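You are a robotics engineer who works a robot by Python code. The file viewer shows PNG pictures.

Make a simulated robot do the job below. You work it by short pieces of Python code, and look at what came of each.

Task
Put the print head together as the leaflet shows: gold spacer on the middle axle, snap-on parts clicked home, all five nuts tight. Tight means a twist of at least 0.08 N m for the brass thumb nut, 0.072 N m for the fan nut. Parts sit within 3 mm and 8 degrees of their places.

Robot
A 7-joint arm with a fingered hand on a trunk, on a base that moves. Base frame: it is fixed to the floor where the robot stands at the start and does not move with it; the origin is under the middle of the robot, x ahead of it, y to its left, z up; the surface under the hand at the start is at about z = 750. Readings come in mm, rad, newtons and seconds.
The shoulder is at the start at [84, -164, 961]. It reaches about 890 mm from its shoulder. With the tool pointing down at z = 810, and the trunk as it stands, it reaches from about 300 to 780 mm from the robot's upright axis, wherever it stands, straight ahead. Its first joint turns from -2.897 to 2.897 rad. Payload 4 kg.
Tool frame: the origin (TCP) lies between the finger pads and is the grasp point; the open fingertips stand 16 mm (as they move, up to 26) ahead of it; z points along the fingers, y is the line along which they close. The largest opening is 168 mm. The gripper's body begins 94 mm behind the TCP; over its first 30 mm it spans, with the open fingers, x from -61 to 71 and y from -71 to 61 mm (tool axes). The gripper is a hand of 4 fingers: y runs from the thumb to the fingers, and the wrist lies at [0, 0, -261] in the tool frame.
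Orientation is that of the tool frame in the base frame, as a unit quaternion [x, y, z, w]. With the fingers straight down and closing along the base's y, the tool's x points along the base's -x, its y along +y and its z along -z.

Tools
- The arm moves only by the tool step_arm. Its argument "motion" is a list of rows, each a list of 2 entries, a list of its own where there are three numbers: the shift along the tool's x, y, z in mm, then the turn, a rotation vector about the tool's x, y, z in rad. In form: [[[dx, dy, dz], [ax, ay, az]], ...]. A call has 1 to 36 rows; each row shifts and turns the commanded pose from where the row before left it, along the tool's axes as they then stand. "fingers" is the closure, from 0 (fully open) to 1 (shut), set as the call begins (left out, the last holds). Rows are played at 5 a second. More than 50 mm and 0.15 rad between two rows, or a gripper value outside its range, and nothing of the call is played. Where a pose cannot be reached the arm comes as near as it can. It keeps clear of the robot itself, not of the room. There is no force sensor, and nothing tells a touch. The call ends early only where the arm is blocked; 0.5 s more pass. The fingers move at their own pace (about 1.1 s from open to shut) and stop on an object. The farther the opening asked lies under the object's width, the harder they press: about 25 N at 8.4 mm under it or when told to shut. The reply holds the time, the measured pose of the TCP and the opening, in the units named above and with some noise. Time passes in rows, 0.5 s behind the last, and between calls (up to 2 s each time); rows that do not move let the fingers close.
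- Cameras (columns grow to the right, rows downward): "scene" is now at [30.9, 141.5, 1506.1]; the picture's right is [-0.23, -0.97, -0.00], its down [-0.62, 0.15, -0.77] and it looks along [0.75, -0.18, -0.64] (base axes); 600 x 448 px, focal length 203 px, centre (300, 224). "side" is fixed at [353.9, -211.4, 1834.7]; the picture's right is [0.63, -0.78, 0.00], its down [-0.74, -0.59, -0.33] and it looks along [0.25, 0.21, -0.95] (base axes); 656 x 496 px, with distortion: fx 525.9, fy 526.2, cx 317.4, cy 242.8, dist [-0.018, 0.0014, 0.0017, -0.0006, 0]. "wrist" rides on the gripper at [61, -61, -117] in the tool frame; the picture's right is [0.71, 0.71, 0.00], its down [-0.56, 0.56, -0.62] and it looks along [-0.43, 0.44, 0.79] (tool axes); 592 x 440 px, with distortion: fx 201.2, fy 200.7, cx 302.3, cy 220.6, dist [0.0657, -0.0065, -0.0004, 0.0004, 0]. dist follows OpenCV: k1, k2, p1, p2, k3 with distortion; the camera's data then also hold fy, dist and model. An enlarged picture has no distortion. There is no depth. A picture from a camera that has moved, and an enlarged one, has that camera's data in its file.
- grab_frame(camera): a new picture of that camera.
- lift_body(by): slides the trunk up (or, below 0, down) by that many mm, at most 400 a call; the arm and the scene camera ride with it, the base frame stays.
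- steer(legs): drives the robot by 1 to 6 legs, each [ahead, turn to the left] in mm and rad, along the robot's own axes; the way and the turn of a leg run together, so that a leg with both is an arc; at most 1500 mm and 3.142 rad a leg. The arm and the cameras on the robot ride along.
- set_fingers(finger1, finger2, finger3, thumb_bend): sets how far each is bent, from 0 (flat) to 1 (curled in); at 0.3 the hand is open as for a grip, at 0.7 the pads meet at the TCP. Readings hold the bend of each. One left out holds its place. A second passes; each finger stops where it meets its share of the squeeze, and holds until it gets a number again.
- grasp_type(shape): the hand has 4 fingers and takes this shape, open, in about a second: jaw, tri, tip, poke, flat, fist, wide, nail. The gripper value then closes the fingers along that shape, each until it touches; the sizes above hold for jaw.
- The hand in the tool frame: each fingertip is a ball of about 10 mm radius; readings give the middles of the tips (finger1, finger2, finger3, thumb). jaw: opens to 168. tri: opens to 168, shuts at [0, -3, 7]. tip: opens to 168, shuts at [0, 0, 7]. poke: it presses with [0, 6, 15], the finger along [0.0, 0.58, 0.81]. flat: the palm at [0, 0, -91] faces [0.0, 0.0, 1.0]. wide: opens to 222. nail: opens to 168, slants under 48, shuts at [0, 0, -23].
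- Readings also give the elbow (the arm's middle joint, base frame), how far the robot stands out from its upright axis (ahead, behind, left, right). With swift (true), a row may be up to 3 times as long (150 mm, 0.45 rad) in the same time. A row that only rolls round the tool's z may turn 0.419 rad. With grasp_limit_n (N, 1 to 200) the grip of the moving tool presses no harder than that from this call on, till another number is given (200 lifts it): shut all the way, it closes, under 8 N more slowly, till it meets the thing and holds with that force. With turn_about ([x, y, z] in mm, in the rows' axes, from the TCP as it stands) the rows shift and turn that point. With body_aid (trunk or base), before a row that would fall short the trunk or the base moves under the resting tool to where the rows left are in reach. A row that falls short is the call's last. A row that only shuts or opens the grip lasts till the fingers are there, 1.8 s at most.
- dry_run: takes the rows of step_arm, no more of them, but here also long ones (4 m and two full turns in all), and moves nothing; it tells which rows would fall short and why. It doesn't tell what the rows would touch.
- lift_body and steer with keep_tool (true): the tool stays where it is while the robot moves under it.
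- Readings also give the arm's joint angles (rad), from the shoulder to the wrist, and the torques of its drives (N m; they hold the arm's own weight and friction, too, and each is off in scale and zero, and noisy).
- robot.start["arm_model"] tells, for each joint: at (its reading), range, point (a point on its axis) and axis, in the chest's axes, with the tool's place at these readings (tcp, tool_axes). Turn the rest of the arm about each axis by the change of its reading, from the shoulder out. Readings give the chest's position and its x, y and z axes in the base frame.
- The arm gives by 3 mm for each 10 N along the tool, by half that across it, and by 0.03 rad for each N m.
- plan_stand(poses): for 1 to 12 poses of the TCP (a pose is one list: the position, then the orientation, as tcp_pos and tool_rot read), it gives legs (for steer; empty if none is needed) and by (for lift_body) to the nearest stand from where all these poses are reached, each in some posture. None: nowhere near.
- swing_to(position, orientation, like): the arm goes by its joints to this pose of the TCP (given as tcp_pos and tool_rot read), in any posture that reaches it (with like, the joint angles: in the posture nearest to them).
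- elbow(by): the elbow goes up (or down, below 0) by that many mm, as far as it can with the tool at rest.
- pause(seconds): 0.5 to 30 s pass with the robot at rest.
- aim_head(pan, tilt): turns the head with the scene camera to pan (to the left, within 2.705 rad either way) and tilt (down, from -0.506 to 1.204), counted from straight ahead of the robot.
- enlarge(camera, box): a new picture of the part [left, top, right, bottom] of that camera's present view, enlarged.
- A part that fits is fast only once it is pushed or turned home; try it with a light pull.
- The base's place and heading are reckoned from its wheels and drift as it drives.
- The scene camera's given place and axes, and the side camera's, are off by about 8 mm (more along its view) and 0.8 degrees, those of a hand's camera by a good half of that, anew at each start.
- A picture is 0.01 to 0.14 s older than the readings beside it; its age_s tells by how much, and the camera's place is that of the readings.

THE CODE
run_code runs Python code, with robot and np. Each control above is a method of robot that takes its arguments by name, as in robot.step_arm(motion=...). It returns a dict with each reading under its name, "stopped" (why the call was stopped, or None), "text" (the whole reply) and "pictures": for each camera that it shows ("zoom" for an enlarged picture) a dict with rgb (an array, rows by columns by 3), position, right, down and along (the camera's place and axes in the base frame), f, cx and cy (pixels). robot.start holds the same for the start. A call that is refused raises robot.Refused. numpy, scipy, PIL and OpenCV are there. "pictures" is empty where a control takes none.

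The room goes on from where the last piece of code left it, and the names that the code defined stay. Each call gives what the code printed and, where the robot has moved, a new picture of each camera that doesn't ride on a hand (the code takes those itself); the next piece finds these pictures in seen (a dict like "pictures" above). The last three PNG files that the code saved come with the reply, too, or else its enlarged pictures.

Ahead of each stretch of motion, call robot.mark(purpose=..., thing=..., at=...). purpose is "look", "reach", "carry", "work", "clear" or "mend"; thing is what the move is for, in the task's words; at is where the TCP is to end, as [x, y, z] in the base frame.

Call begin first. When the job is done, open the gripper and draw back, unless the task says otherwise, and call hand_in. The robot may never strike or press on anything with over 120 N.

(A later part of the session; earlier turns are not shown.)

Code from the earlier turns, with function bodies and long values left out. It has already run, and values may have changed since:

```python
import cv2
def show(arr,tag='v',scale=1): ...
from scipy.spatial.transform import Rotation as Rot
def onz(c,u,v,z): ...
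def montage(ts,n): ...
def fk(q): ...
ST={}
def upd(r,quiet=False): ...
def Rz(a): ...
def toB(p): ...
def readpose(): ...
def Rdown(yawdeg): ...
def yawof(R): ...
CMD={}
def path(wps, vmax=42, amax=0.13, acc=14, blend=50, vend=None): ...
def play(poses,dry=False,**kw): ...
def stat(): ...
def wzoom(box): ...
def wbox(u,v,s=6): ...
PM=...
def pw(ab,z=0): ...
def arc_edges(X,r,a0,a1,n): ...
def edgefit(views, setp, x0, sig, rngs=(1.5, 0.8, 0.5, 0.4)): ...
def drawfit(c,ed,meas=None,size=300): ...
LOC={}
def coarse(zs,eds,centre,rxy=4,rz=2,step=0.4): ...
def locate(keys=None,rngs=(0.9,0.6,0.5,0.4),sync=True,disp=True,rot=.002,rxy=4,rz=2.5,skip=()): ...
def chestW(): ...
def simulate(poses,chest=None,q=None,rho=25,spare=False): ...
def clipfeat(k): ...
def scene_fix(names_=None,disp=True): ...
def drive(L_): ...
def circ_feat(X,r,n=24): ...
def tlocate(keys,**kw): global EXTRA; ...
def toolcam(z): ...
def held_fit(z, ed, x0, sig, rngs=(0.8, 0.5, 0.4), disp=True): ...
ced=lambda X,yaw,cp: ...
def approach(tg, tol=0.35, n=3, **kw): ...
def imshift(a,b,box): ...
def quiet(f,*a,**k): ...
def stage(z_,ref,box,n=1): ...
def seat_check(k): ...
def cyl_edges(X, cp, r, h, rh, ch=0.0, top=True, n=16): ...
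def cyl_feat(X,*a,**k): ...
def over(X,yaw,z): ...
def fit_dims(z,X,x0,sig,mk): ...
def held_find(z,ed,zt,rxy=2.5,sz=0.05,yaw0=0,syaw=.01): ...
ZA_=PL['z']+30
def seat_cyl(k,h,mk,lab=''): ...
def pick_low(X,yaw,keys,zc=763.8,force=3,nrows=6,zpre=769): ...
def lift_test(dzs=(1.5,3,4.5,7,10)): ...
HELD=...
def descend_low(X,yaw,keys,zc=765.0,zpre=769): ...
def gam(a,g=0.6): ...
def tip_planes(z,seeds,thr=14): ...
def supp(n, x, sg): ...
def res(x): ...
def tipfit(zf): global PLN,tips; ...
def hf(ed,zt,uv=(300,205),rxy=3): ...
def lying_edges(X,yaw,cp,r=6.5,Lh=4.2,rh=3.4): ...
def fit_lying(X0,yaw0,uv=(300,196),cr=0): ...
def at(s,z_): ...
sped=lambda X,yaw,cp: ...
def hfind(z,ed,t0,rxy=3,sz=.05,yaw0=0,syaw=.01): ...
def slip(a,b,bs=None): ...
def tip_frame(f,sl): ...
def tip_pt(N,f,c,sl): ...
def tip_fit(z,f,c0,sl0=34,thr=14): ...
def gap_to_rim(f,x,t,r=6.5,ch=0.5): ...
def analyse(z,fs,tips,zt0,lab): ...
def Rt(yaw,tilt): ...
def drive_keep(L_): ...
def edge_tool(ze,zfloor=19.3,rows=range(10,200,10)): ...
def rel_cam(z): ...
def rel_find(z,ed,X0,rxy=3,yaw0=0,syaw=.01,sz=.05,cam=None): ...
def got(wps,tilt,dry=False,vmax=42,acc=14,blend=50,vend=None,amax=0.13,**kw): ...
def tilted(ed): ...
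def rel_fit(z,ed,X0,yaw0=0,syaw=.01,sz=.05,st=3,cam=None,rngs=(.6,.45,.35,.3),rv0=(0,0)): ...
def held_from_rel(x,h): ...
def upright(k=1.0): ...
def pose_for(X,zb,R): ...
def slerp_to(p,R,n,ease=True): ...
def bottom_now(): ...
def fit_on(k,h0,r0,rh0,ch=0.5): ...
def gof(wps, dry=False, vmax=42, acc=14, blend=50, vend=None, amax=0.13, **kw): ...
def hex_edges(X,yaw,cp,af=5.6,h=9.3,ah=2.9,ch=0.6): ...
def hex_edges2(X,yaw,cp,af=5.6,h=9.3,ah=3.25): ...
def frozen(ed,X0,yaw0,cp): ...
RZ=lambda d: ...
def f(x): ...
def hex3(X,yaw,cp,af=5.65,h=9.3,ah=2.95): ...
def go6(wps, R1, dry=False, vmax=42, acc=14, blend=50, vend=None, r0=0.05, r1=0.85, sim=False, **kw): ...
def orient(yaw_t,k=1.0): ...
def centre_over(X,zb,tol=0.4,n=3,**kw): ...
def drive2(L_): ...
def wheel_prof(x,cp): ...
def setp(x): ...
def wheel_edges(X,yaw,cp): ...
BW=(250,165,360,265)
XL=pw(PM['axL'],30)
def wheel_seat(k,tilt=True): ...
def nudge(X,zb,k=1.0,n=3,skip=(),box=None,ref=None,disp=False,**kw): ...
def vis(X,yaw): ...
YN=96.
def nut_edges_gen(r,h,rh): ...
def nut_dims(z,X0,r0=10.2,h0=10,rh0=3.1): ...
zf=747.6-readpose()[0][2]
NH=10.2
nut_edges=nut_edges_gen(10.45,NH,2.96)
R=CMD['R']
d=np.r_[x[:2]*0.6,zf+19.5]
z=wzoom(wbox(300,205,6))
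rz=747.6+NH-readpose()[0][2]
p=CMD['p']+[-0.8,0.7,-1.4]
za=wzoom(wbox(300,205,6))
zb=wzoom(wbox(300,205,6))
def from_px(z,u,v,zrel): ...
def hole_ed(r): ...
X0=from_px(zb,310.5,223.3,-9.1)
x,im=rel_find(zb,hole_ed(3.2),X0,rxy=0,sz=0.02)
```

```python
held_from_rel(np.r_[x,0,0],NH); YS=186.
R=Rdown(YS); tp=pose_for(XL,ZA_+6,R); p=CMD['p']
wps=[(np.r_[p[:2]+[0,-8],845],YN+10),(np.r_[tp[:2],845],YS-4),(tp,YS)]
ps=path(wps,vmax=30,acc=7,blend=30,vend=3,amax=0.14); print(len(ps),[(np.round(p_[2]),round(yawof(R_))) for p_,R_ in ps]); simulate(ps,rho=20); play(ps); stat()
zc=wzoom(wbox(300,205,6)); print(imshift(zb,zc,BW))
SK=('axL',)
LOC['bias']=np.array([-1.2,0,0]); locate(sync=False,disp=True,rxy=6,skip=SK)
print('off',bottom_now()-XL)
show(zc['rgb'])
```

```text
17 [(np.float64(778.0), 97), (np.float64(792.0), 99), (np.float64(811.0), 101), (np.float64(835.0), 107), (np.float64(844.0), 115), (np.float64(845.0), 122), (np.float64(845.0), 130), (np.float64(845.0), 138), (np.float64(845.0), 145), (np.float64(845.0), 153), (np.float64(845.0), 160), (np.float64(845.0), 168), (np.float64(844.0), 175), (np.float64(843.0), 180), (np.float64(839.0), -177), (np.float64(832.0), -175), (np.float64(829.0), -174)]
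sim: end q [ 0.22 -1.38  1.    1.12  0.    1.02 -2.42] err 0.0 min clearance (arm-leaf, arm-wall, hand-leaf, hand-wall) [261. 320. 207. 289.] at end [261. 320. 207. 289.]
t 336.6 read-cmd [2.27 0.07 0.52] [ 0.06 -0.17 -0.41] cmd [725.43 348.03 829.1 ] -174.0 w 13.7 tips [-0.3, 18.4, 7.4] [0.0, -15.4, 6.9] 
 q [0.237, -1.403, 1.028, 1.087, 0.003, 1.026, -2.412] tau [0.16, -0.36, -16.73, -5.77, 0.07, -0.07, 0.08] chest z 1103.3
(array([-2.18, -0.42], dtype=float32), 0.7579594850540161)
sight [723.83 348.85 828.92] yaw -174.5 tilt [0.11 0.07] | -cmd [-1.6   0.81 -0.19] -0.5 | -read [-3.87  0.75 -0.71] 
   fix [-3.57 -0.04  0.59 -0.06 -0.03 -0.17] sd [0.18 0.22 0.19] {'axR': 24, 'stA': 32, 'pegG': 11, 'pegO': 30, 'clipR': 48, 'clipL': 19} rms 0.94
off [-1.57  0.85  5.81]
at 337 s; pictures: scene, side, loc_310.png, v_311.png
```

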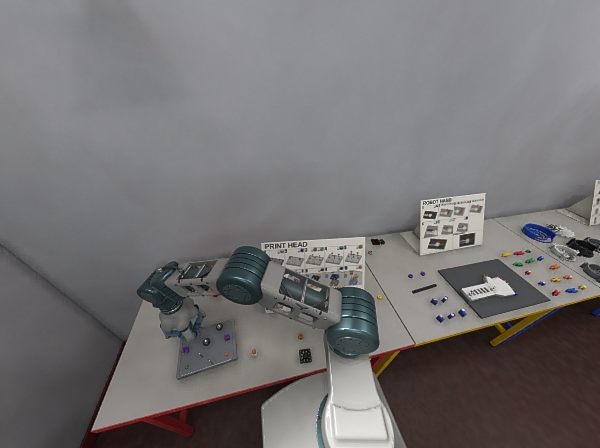

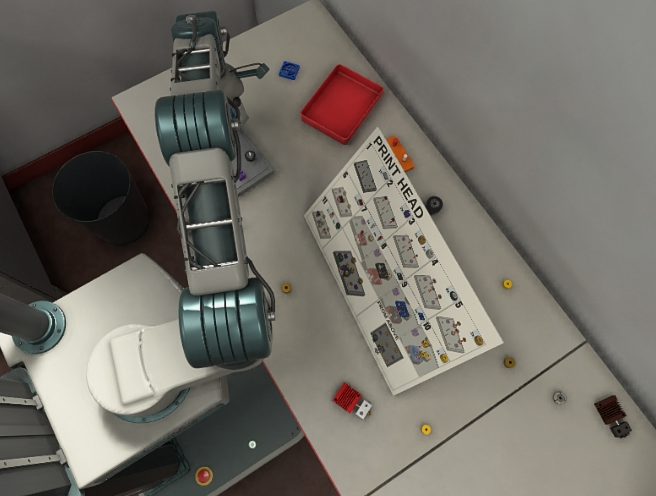

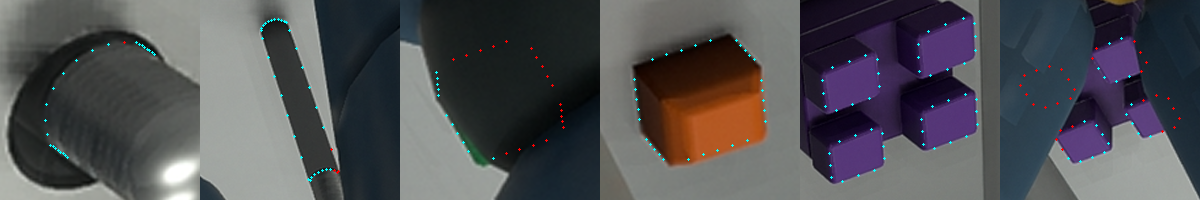

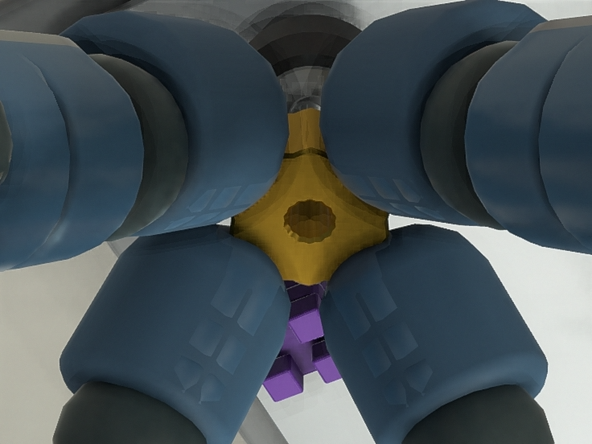

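```python
SK=('axL','pegG','pegO')
x,im=rel_find(zc,hole_ed(3.2),CMD['R']@HELD['top'],rxy=0,sz=0.02); held_from_rel(np.r_[x,0,0],NH)
locate(sync=False,disp=False,skip=SK); print('off',bottom_now()-XL)
z=nudge(XL,ZA_+1.2,k=0.8,skip=SK,ref=zc); show(z['rgb'])
```

```text
rel [-1.01 -0.26 -9.1   0.  ] along tool [0.15 1.03 9.1 ] n 26 rms 0.76
sight [723.86 348.87 828.95] yaw -174.5 tilt [0.1  0.07] | -cmd [-1.56  0.84 -0.16] -0.5 | -read [-3.83  0.77 -0.67] 
   fix [-3.52 -0.    0.61 -0.06 -0.02 -0.16] sd [0.23 0.32 0.22] {'axR': 24, 'stA': 32, 'clipR': 48, 'clipL': 19} rms 0.86
off [-1.34  0.81  5.84]
off [ 0.17 -0.14  1.15] wanted z 1.2 rms 0.91 tau [0.06, -0.19, -16.92, -5.45, 0.08, -0.05, 0.02]
 shift in hand (array([-0.06, -0.09], dtype=float32), 0.9955023527145386)
at 338 s; pictures: scene, side, loc_312.png, loc_313.png, v_314.png
```

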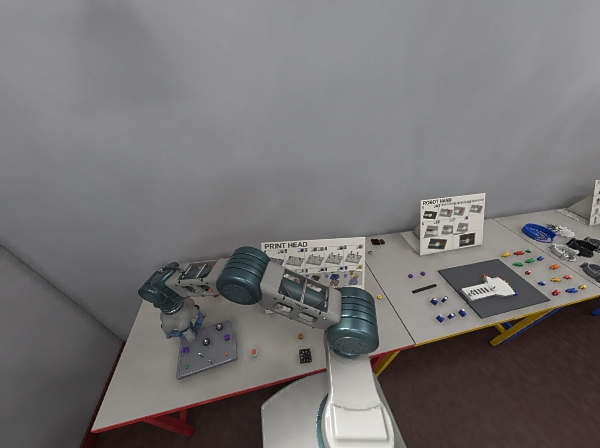

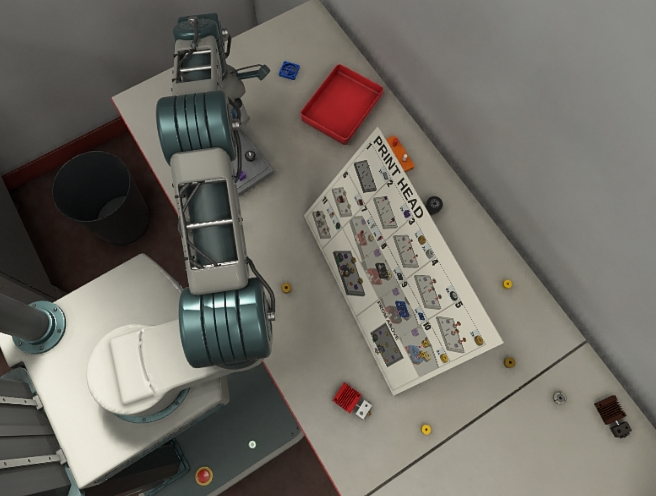

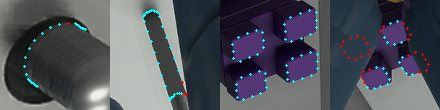

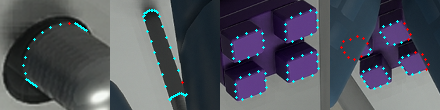

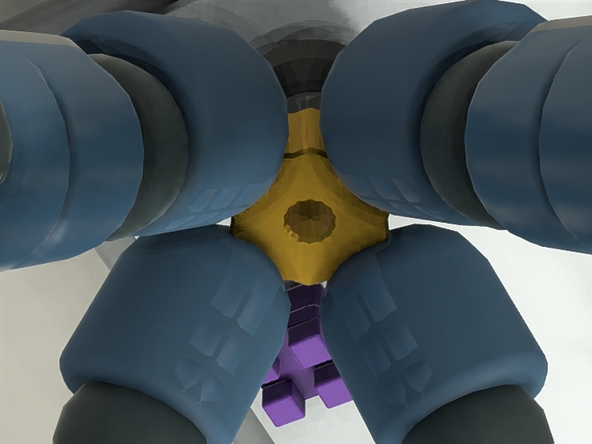

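```python
z=nudge(XL,ZA_-2.5,k=0.7,skip=SK,ref=zc); show(z['rgb'])
```

```text
off [ 0.31  0.15 -1.23] wanted z -2.5 rms 0.88 tau [-0.26, -0.12, -16.85, -5.56, 0.03, -0.02, 0.03]
 shift in hand (array([-0.06, -0.09], dtype=float32), 0.995302140712738)
at 339 s; pictures: scene, side, loc_315.png, v_316.png
```

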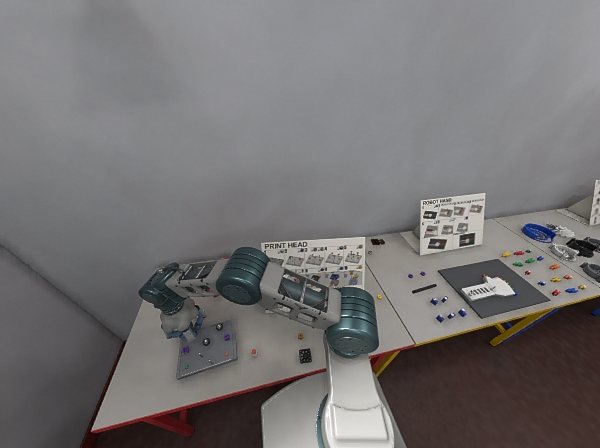

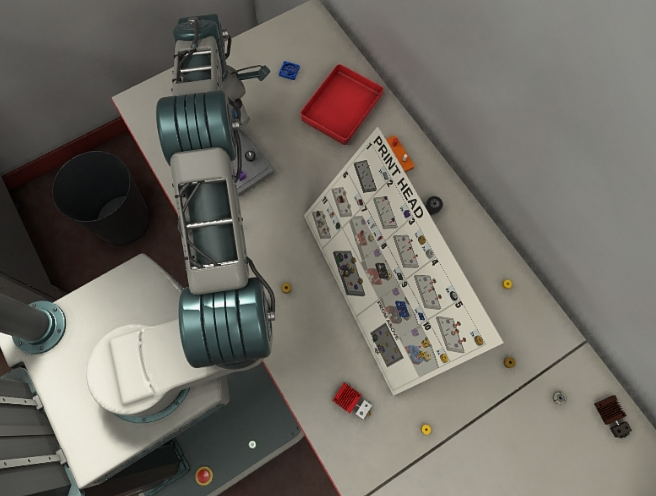

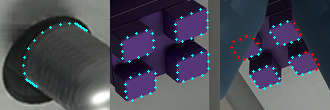

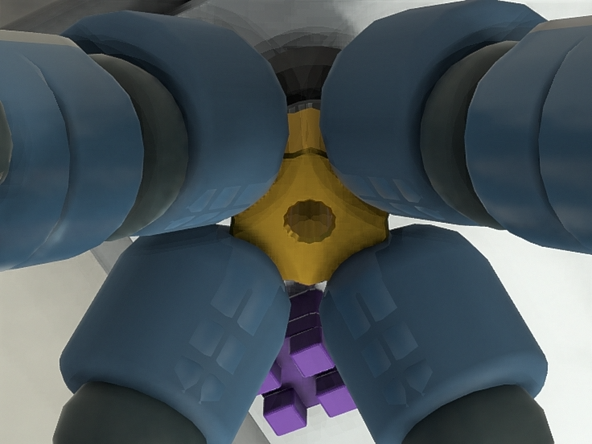

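```python
z=nudge(XL,ZA_-3.8,k=0.7,skip=SK,ref=zc); e=bottom_now()-XL
if ST['joint torques'][2]<-16.2:
    z=nudge(XL,ZA_+e[2]-2.5,k=0.7,skip=SK,ref=zc)
show(z['rgb'])
```

```text
off [ 0.29  0.02 -2.01] wanted z -3.8 rms 0.87 tau [-0.31, -0.24, -15.0, -4.36, -0.03, 0.09, 0.02]
 shift in hand (array([-0.53,  1.39], dtype=float32), 0.9660228490829468)
at 340 s; pictures: scene, side, loc_317.png, v_318.png
```

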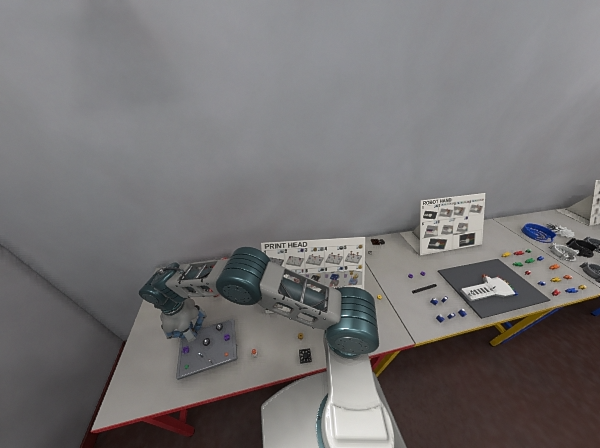

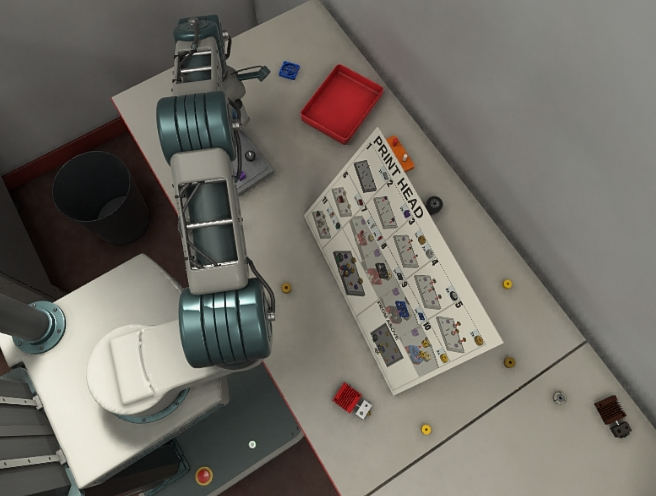

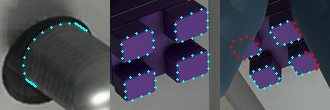

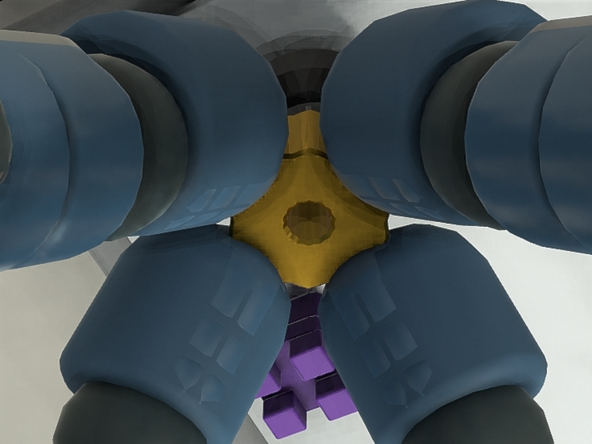

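```python
robot.mark(purpose='work',thing='first brass thumb nut',at=list(toB(LOC['p'])))
def roll(a,about=None,step=0.40,ramp=True,**kw):
    n=int(np.ceil(abs(a)/step))
    wts=np.ones(n)
    if ramp and n>=3:
        n+=1; wts=np.ones(n); wts[0]=wts[-1]=0.5
    st=a*wts/wts.sum(); rows=[[[0,0,0],[0,0,float(s)]] for s in st]
    if about is not None: kw['turn_about']=[float(about[0]),float(about[1]),0.]
    r=upd(robot.step_arm(motion=rows,**kw))
    if r['stopped']: print(r['text']); CMD['p'],CMD['R']=readpose(); raise RuntimeError('stopped')
    R1=CMD['R']@Rot.from_rotvec([0,0,a]).as_matrix()
    if about is not None: t=np.r_[about[:2],0]; CMD['p']=CMD['p']+CMD['R']@t-R1@t
    CMD['R']=R1; return r
try: roll(np.pi,about=HELD['top'])
except robot.Refused as e: print('refused',e)
stat()
SK=('axL',)
locate(sync=False,disp=False,skip=SK,rxy=5); print('off',bottom_now()-XL)
z=wzoom(wbox(300,205,6)); print(imshift(zc,z,BW)); show(z['rgb'])
```

```text
t 342.4 read-cmd [ 3.54 -0.78  1.31] [-0.34 -0.27 -0.5 ] cmd [723.26 347.59 819.31] 6.0 w 13.8 tips [-0.3, 18.4, 7.4] [0.0, -15.4, 6.9] 
 q [0.202, -1.37, 1.021, 1.143, 0.016, 0.977, 0.726] tau [0.11, 0.38, -16.54, -6.0, 0.14, -0.27, -0.02] chest z 1105.9
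sight [725.18 346.48 818.61] yaw 5.21 tilt [ 0.4  -0.41] | -cmd [ 1.92 -1.11 -0.7 ] -0.79 | -read [-1.62 -0.33 -2.01] 
   fix [-0.44 -0.48  0.18 -0.06 -0.1  -0.22] sd [0.19 0.12 0.12] {'stA': 36, 'stB': 36, 'pegG': 30, 'pegO': 29, 'clipR': 48, 'clipL': 48} rms 0.77
off [ 2.1  -1.26 -4.49]
(array([-1.76,  0.69], dtype=float32), 0.7315518260002136)
at 342 s; pictures: scene, side, loc_319.png, v_320.png
```

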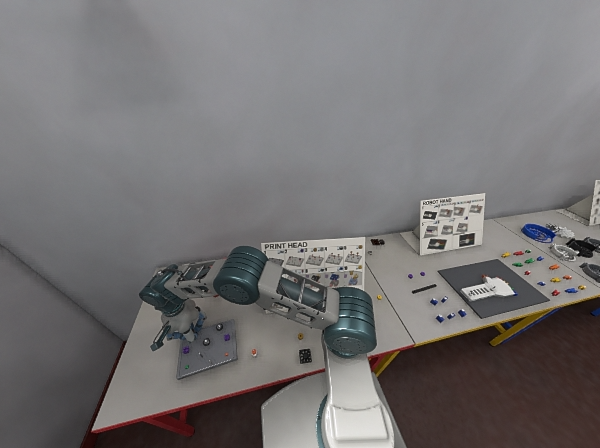

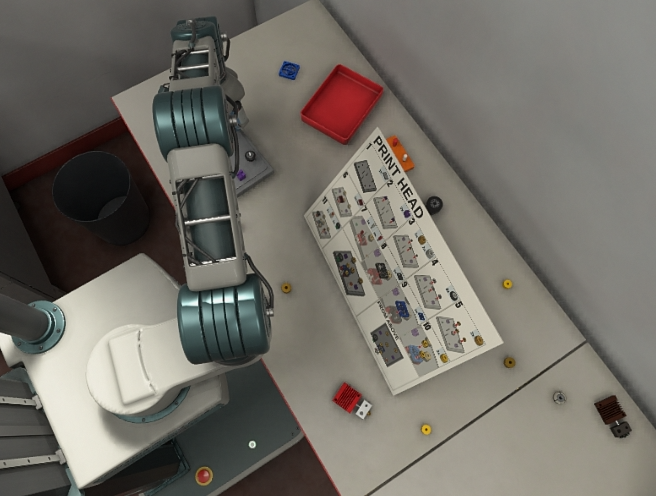

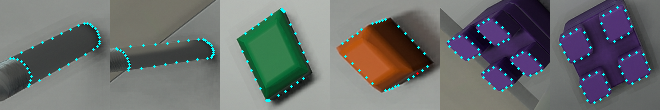

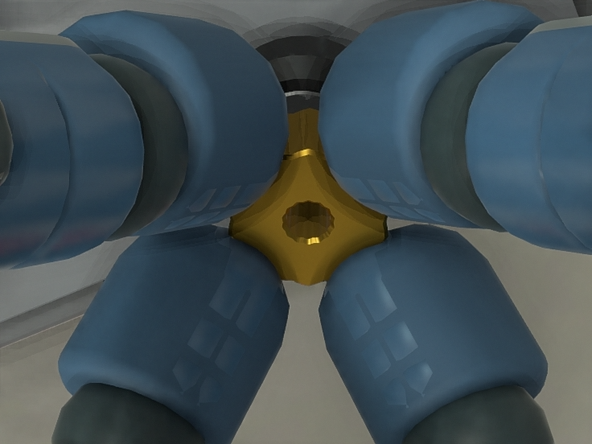

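```python
e=bottom_now()-XL; z0=z
z=nudge(XL,ZA_+e[2]-1.8,k=0.6,skip=SK,ref=z0); stat(); show(z['rgb'])
```

```text
off [ 1.33 -1.31 -6.19] wanted z -6.29 rms 0.8 tau [-0.08, -0.04, -16.59, -5.38, 0.08, 0.09, 0.01]
 shift in hand (array([0.59, 0.12], dtype=float32), 0.9789928197860718)
t 343.6 read-cmd [ 1.78 -0.62  0.21] [-0.09 -0.34 -0.5 ] cmd [723.92 347.23 816.81] 6.0 w 13.5 tips [-0.3, 18.4, 7.4] [0.0, -15.4, 6.9] 
 q [0.206, -1.375, 1.023, 1.148, 0.016, 0.97, 0.723] tau [-0.08, -0.04, -16.59, -5.38, 0.08, 0.09, 0.01] chest z 1105.9
at 344 s; pictures: scene, side, loc_321.png, v_322.png
```

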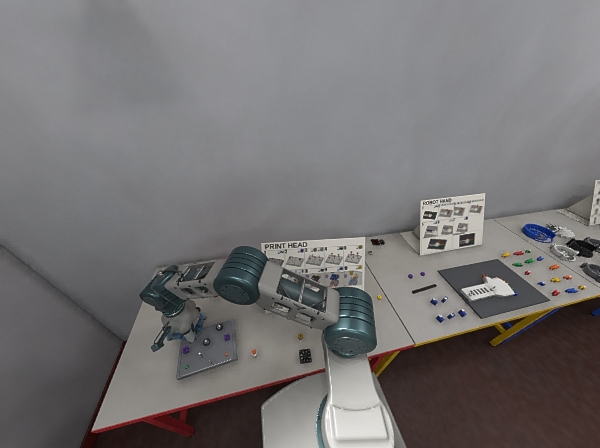

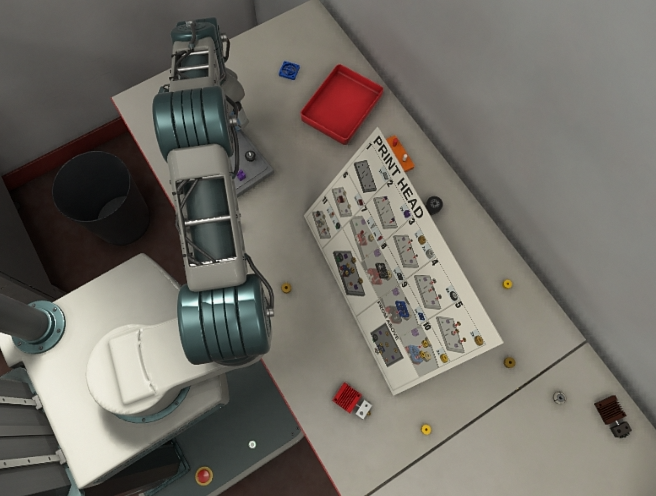

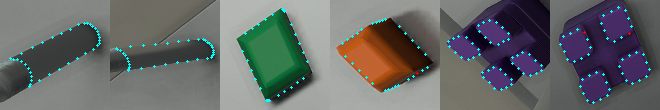

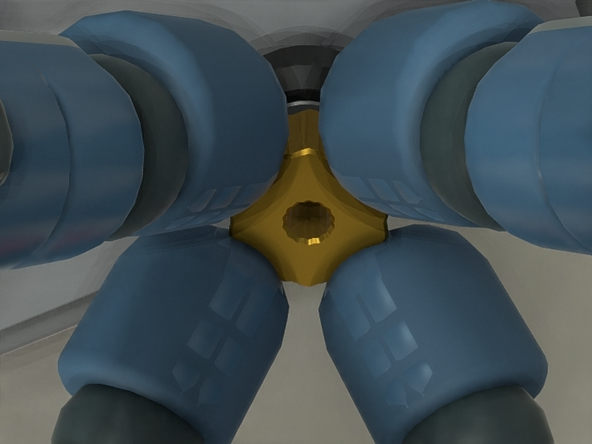

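```python
e=bottom_now()-XL
z=nudge(XL,ZA_+e[2]-2.5,k=0.25,skip=SK,ref=z0); e=bottom_now()-XL
if ST['joint torques'][2]<-16.0:
    z=nudge(XL,ZA_+e[2]-2.2,k=0.25,skip=SK,ref=z0)
stat(); show(z['rgb'])
```

```text
off [ 0.94 -0.84 -8.1 ] wanted z -8.69 rms 0.76 tau [-1.18, -1.02, -16.45, -5.08, -0.32, 0.15, 0.0]
 shift in hand (array([2.18, 1.89], dtype=float32), 0.9676458835601807)
off [ 0.9  -0.76 -8.62] wanted z -10.3 rms 0.8 tau [-1.76, -1.47, -14.58, -4.36, -0.61, 0.0, 0.02]
 shift in hand (array([2.01, 4.72], dtype=float32), 0.961560070514679)
t 345.9 read-cmd [1.73 0.63 1.92] [-0.33 -0.44 -0.41] cmd [723.77 347.08 812.8 ] 6.0 w 13.5 tips [-0.3, 18.4, 7.4] [0.5, -14.9, 6.9] 
 q [0.204, -1.375, 1.028, 1.148, 0.017, 0.965, 0.726] tau [-1.76, -1.47, -14.58, -4.36, -0.61, 0.0, 0.02] chest z 1105.9
at 346 s; pictures: scene, side, loc_323.png, loc_324.png, v_325.png
```

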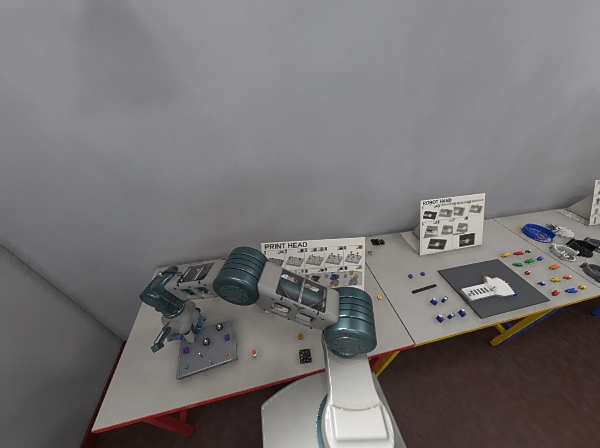

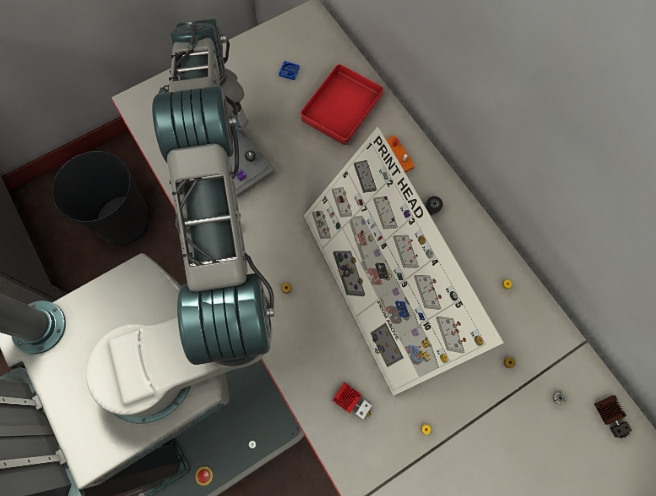

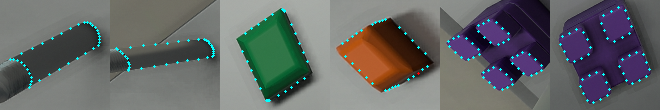

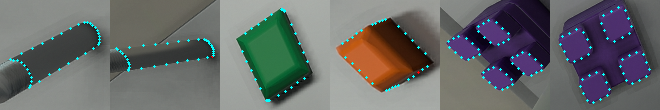

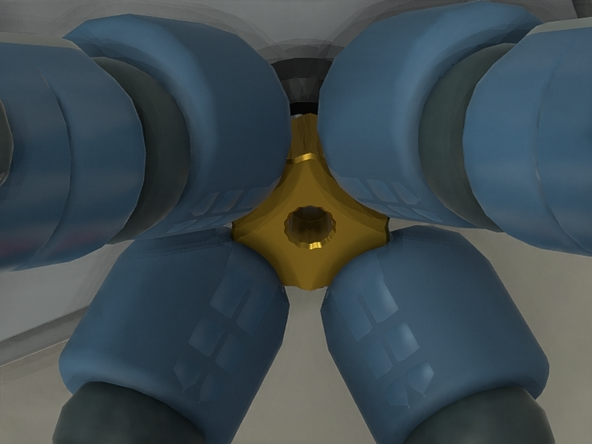

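```python
AM=robot.start['arm_model']
def jac(q=None,t=(0,0,12)):
    q=np.array(ST['joint angles']) if q is None else q; cp,cR=chestW(); p,R,_=fk(q); P=p+R@np.array(t,float); Jv=[];Jw=[]
    for i in range(7):
        dq=np.zeros(7); dq[i]=1e-5; p2,R2,_=fk(q+dq); Jv.append(cR@(p2+R2@np.array(t,float)-P)/1e-5/1000); Jw.append(cR@Rot.from_matrix(R2@R.T).as_rotvec()/1e-5)
    return np.array(Jv),np.array(Jw)
def force(tau0,tau=None):
    Jv,Jw=jac(); d=np.array(ST['joint torques'] if tau is None else tau)-np.array(tau0); sg=np.array([.25,.2,.25,.15,.06,.08,.015])
    A=-np.c_[Jv,Jw[:,2]]/sg[:,None]; F=np.linalg.lstsq(A,d/sg,rcond=None)[0]; return F   # force on the hand (world) and twist about z
T0=np.array([-0.2,-0.1,-16.8,-5.5,0.04,0,0.025])
print(force(T0)); print(force(T0,[-1.18, -1.02, -16.45, -5.08, -0.32, 0.15, 0.0])); print(force(T0,[0.11, 0.38, -16.54, -6.0, 0.14, -0.27, -0.02]))
x,im=rel_find(z,hole_ed(3.2),CMD['R']@HELD['top']+[0.5,-0.2,0],rxy=1,sz=0.02); show(cv2.resize(z['rgb'][90:320,200:420],None,fx=3.5,fy=3.5,interpolation=cv2.INTER_CUBIC))
```

```text
[ 2.03 -1.91  4.5  -0.  ]
[ 1.59 -0.7   0.53 -0.02]
[-1.36 -0.31  0.65 -0.05]
rel [ 1.64 -0.36 -9.1   0.  ] along tool [-0.53  1.59  9.1 ] n 25 rms 0.9
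at 346 s; pictures: v_326.png
```

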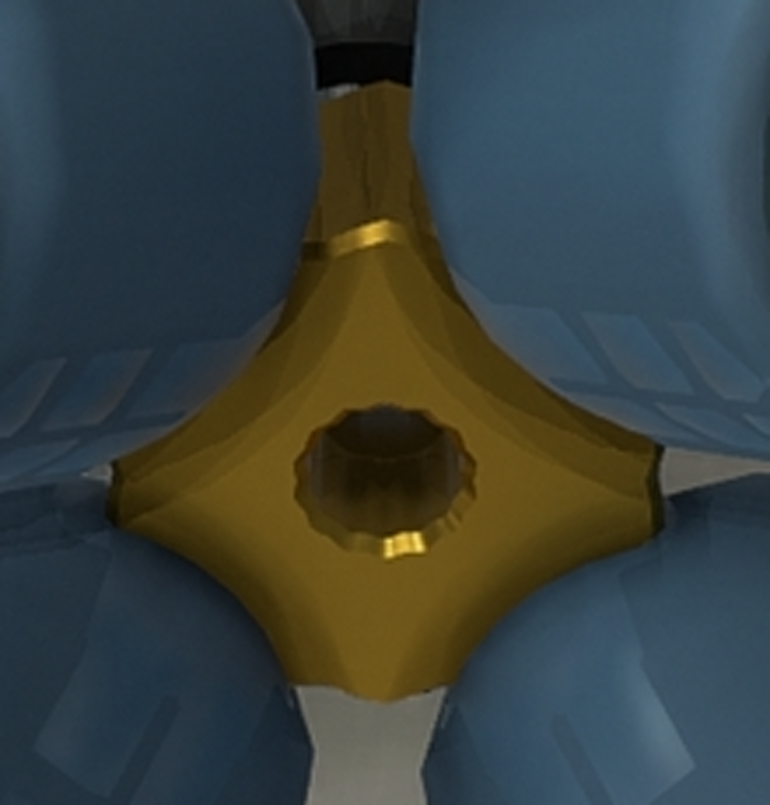

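```python
p=CMD['p'].copy(); play([(p+[0.5,-0.5,0],CMD['R'])]*1); print(force(T0))
quiet(locate,sync=False,disp=False,skip=SK); print('off',bottom_now()-XL)
z=wzoom(wbox(300,205,6)); print(imshift(z0,z,BW))
print(ST["joints allow a turn about the tool's z of"]); show(z['rgb'])
```

```text
[ 1.   -1.67  4.94 -0.01]
off [ 1.08 -0.75 -8.64]
(array([1.08, 3.84], dtype=float32), 0.9613935351371765)
[2.269, -3.665]
at 347 s; pictures: scene, side, loc_327.png, v_328.png
```

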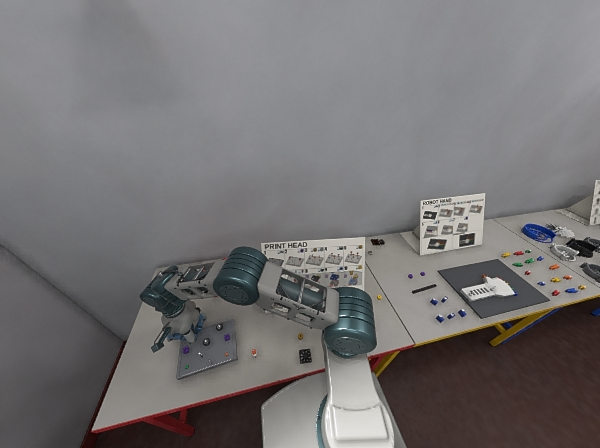

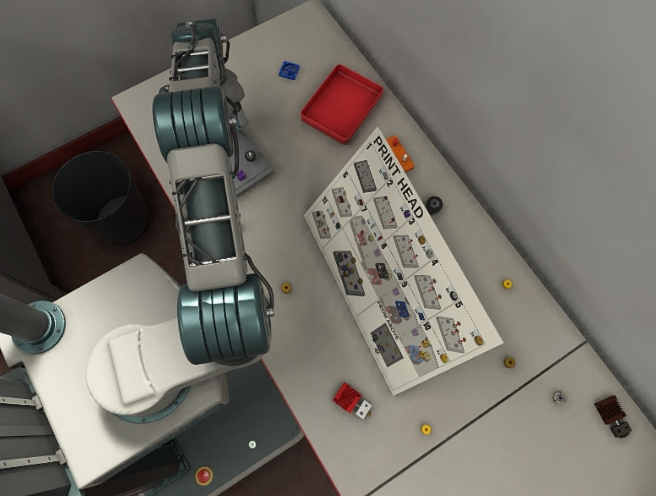

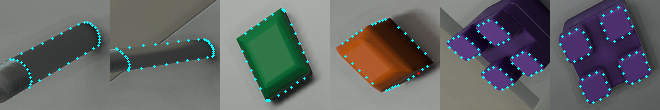

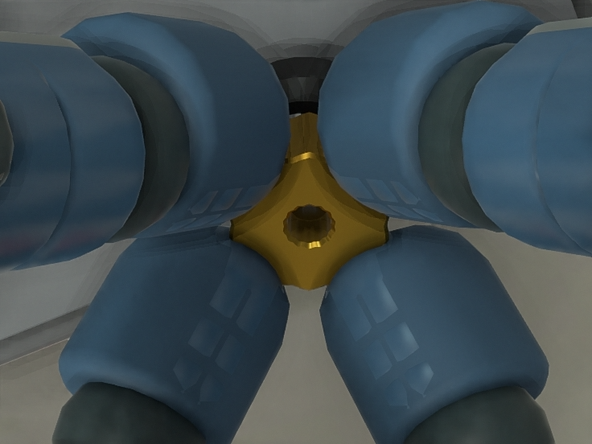

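```python
roll(2.18,about=(0.6,0.5),step=0.38); stat(); print(force(T0))
locate(sync=False,disp=False,skip=SK,rxy=5); print('off',bottom_now()-XL)
z=wzoom(wbox(300,205,6)); print(imshift(z0,z,BW)); show(z['rgb'])
```

```text
t 348.6 read-cmd [2.38 2.06 0.72] [ 0.08 -0.37 -0.34] cmd [724.42 347.96 812.8 ] -118.9 w 13.5 tips [-0.3, 18.4, 7.4] [0.6, -16.1, 7.3] 
 q [0.18, -1.346, 1.012, 1.171, 0.005, 0.953, 2.908] tau [-0.62, -0.72, -14.39, -3.96, -0.13, 0.21, 0.02] chest z 1102.4
[ 1.18 -0.02  4.53 -0.  ]
sight [722.64 347.94 814.38] yaw -119.79 tilt [0.47 0.03] | -cmd [-1.78 -0.02  1.57] -0.88 | -read [-4.15 -2.08  0.85] 
   fix [-3.34 -1.68  0.6  -0.08 -0.11 -0.47] sd [0.42 0.46 0.46] {'axM': 6, 'stA': 36, 'pegG': 30, 'clipL': 26} rms 0.92
off [-1.81 -0.86 -8.73]
(array([4.3 , 5.09], dtype=float32), 0.6811416149139404)
at 349 s; pictures: scene, side, loc_329.png, v_330.png
```

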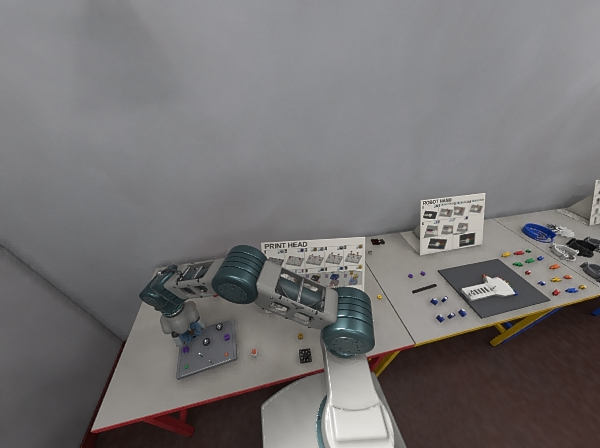

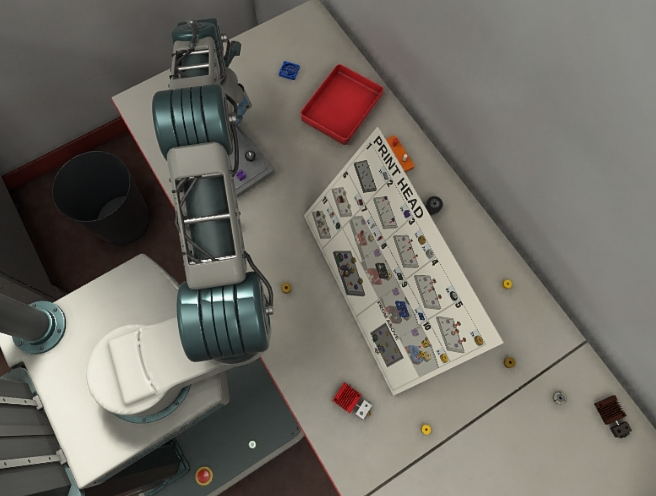

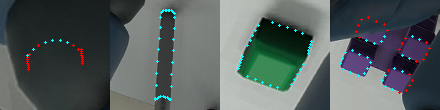

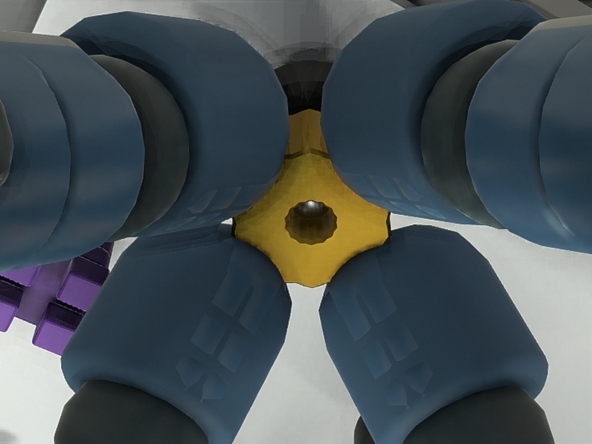

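```python
p=CMD['p'].copy(); R=CMD['R']
play([(p+[0,0,0.5],R),(p+[0,0,1.0],R)],fingers=0.81); print(ST['fingertips'])
za=wzoom(wbox(300,205,6))
roll(-5.72,step=0.415); stat(); print(force(T0),ST['fingertips'],ST["joints allow a turn about the tool's z of"])
locate(sync=False,disp=True,skip=SK,rxy=5)
z=wzoom(wbox(300,205,6)); show(montage([za['rgb'],z['rgb']],2))
```

```text
[[25.8, 0.0, 8.0], [-0.2, 26.0, 6.8], [-25.8, -0.2, 6.0], [0.2, -26.2, 7.3]]
t 353.4 read-cmd [0.98 2.16 0.02] [ 0.1  -0.17 -0.25] cmd [724.42 347.96 813.8 ] -151.2 w 32.8 tips [-0.2, 26.0, 6.8] [0.2, -26.2, 7.3] 
 q [0.237, -1.405, 1.068, 1.086, 0.003, 0.988, -2.81] tau [-0.61, 0.34, -16.53, -5.73, 0.06, -0.01, 0.06] chest z 1108.6
[-0.23 -0.18  0.23  0.03] [[25.8, 0.0, 8.0], [-0.2, 26.0, 6.8], [-25.8, -0.2, 6.0], [0.2, -26.2, 7.3]] [5.76, -0.175]
sight [720.16 348.97 811.81] yaw -151.78 tilt [ 0.1  -0.04] | -cmd [-4.26  1.01 -1.99] -0.61 | -read [-5.24 -1.14 -2.02] 
   fix [-6.06  0.46 -1.25 -0.05 -0.04 -0.35] sd [0.49 0.71 0.63] {'axM': 22, 'stA': 1, 'pegG': 30} rms 0.95
at 353 s; pictures: scene, side, loc_331.png, v_332.png
```

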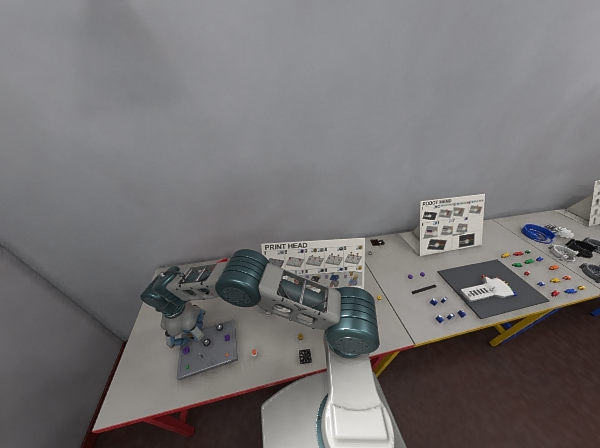

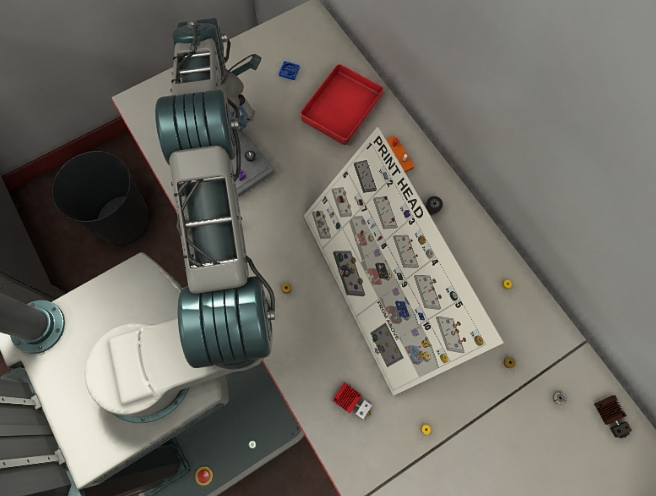

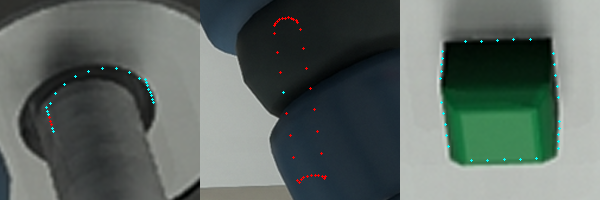

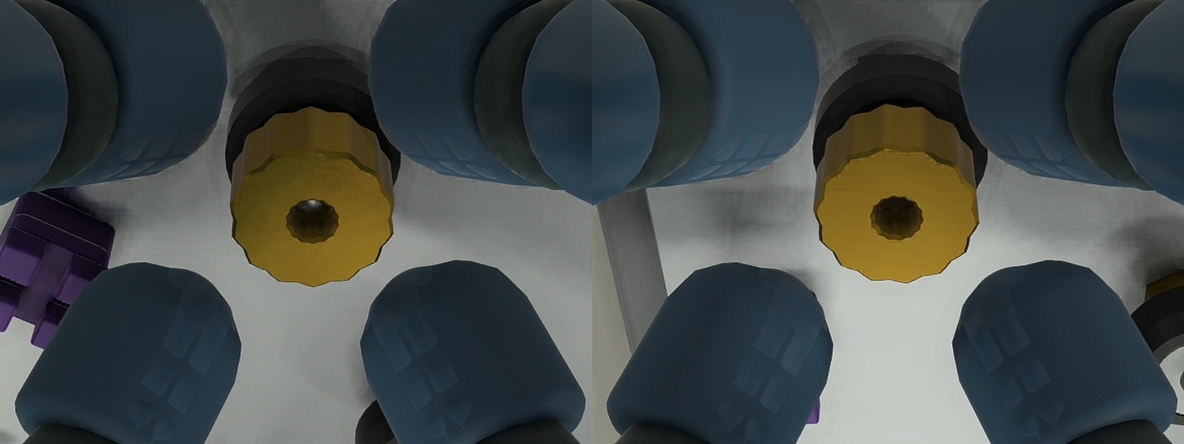

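```python
def flute_edges(X,yaw,cp,rp=10.75,rv=10.2,h=NH,n=14,rh=3.15):
    d=(cp-X)[:2]; a=np.arctan2(d[1],d[0]); P=[];T=[]
    for k in range(2*n):
        t0=np.radians(yaw)+k*np.pi/n; t1=t0+np.pi/n; r0,r1=(rp,rv) if k%2==0 else (rv,rp)
        A=np.array([r0*np.cos(t0),r0*np.sin(t0),0]); B=np.array([r1*np.cos(t1),r1*np.sin(t1),0]); tt=(B-A)/np.linalg.norm(B-A)
        for s in (.3,.7): P.append(A+(B-A)*s); T.append(tt)
    P=np.array(P); T=np.array(T); ang=np.abs((np.arctan2(P[:,1],P[:,0])-a+np.pi)%(2*np.pi)-np.pi)
    P[:,2]=np.where(ang<1.35,-h+.3,-.3); M=(ang<1.1)|(ang>1.65)
    q=arc_edges(X-[0,0,.1],rh,0,2*np.pi*(1-1/12),12)
    return np.r_[P+X,q[0]],np.r_[T,q[1]],np.r_[M,np.ones(12,bool)]
def nut_on(z,R=None,d0=8.0,woff=(0,0),ed=flute_edges,n=14,wheel=True,szd=0.05,rxy=4):
    R0=CMD['R']; CMD['R']=R0 if R is None else R; c=rel_cam(z); CMD['R']=R0
    X=np.array([0,0,-d0]); X=X-coarse([c],[lambda cp:nut_edges(X,0,cp)],np.zeros(3),rxy,0,0.25); best=None; st_={}
    def setp(x): st_['x']=x
    for y0 in np.arange(4)*360/n/4:
        fe=frozen(ed,X,y0,c['position']); e=lambda cp: fe(st_['x'][:3],st_['x'][3],cp)
        x,s,meas=edgefit([((lambda x:c),e,False)],setp,np.r_[X,y0],np.array([1,1,szd,6]),rngs=(.5,.4,.3)); sc=np.mean(s.fun[4:]**2)-0.005*meas[0][2].sum()
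        if best is None or sc<best[0]: best=(sc,x,drawfit(c,e,meas[0],444))
    x=best[1]; out=[best[2]]; msg=''
    if wheel:
        def ew(cp):
            Xw=x[:3]+np.r_[woff,-st_['x'][0]]; d=(cp-Xw)[:2]; a=np.arctan2(d[1],d[0]); q=arc_edges(Xw-[0,0,8.3],12.0,a-.55,a+.55,12); return q[0],q[1],np.ones(12,bool)
        xw,s,meas=edgefit([((lambda x:c),ew,False)],setp,np.array([12.5]),np.array([3.]),rngs=(1.6,.8,.5)); out.append(drawfit(c,ew,meas[0],444)); msg='gap nut-wheel %.2f (n %d)'%(xw[0]-NH,meas[0][2].sum())
    print('nut rel',x[:3].round(2),'tool',((R0 if R is None else R).T@x[:3]).round(2),'flute',round(x[3]%(360/n),1),'score',round(best[0],2),msg); return x,montage(out,2)
x1,i1=nut_on(za,Rdown(-118.9),woff=(-.3,-.77)); x2,i2=nut_on(z,woff=(-.3,-.77)); show(montage([i1,i2],2))
x2,i2=nut_on(z,woff=(-.3,-.77),szd=3)
```

```text
nut rel [ 0.67 -1.01 -7.97] tool [1.07 0.56 7.97] flute 17.1 score 0.5 gap nut-wheel 4.96 (n 8)
nut rel [ 0.81 -0.42 -7.99] tool [ 0.75 -0.51  7.99] flute 16.8 score 0.12 gap nut-wheel 3.58 (n 10)
nut rel [ 1.14 -0.51 -7.42] tool [ 1.   -0.76  7.42] flute 16.6 score 0.09 gap nut-wheel 3.41 (n 10)
at 353 s; pictures: v_333.png
```

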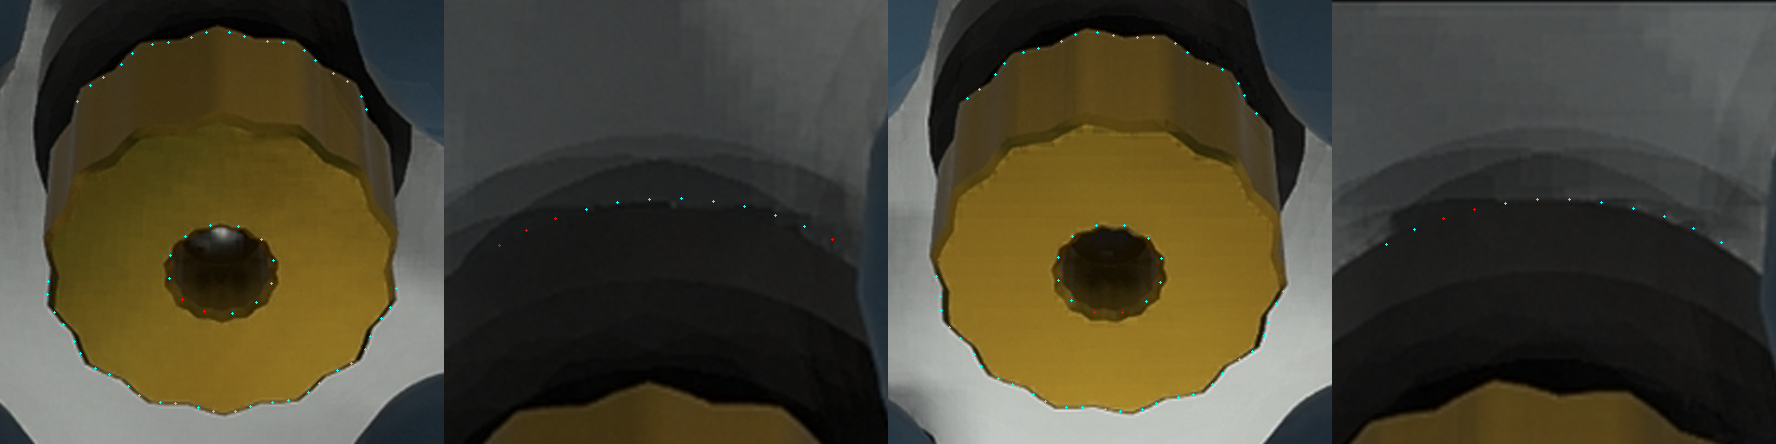

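```python
p=CMD['p'].copy(); R=CMD['R']
play([(p+[0.5,-0.3,-0.3],R)]*3,fingers=1.0,grasp_limit_n=8); print('gripped',force(T0).round(2),ST['fingertips'],ST['grip_width'])
zg=wzoom(wbox(300,205,6))
roll(5.70,about=(0.4,0.3),step=0.415); stat(); print(force(T0).round(2),ST['fingertips'])
z=wzoom(wbox(300,205,6)); show(montage([zg['rgb'],z['rgb']],2))
```

```text
gripped [ 0.73 -0.31  0.87 -0.02] [[17.1, 0.3, 7.1], [-0.5, 17.8, 6.5], [-17.0, -0.2, 5.4], [-0.4, -16.0, 6.3]] 15.4
t 358.7 read-cmd [1.26 0.69 7.32] [ 0.14 -0.62 -0.77] cmd [724.64 347.61 813.5 ] -117.8 w 13.3 tips [0.4, 11.3, 3.7] [-0.2, -12.6, 5.6] 
 q [0.168, -1.335, 1.002, 1.192, 0.014, 0.941, 2.887] tau [-1.66, -0.73, -12.71, -3.54, -0.27, -0.01, 0.01] chest z 1107.8
[ 0.88 -1.2   8.3  -0.01] [[11.1, -0.5, 3.8], [0.4, 11.3, 3.7], [-12.4, 0.5, 4.3], [-0.2, -12.6, 5.6]]
at 359 s; pictures: scene, side, v_334.png
```

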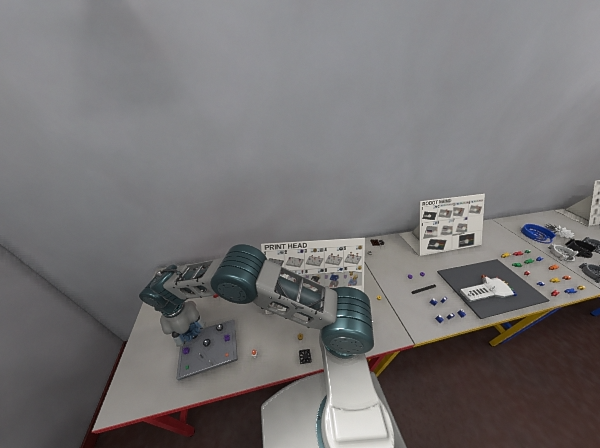

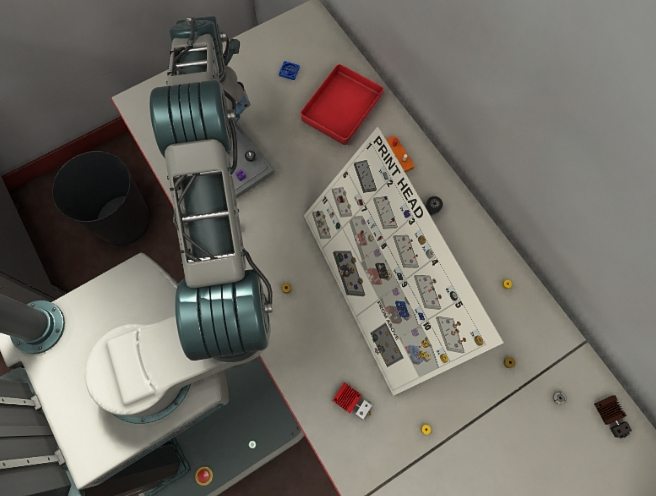

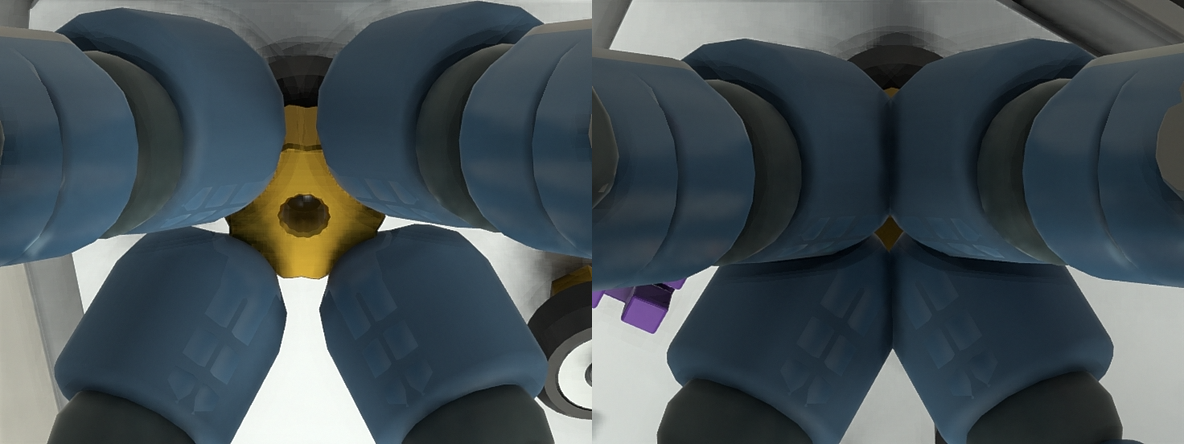

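```python
robot.mark(purpose='mend',thing='first brass thumb nut',at=list(toB(CMD['p'])))
p=CMD['p'].copy(); R=CMD['R']
play([(p+[0,0,1.5],R),(p+[0,0,1.5],R),(p+[0,0,0.5],R),(p,R)],fingers=0.81); stat(); print(force(T0).round(2),ST['fingertips'])
za=wzoom(wbox(300,205,6)); x1,i1=nut_on(za,woff=(-.3,-.77)); show(montage([za['rgb'],i1],2))
```

```text
t 360.5 read-cmd [0.46 0.7  1.02] [-0.19 -0.54 -0.41] cmd [724.64 347.61 813.5 ] -117.8 w 31.8 tips [0.6, 25.8, 6.8] [0.1, -25.4, 6.6] 
 q [0.164, -1.33, 1.016, 1.19, 0.014, 0.934, 2.883] tau [-0.55, 0.01, -16.45, -5.56, 0.03, -0.1, 0.03] chest z 1107.7
[-0.28 -0.41  0.82  0.01] [[25.4, -0.1, 6.5], [0.6, 25.8, 6.8], [-25.3, -0.1, 6.2], [0.1, -25.4, 6.6]]
nut rel [-0.05 -0.23 -7.99] tool [0.06 0.23 7.99] flute 20.1 score 0.09 gap nut-wheel 3.81 (n 9)
at 361 s; pictures: scene, side, v_335.png
```

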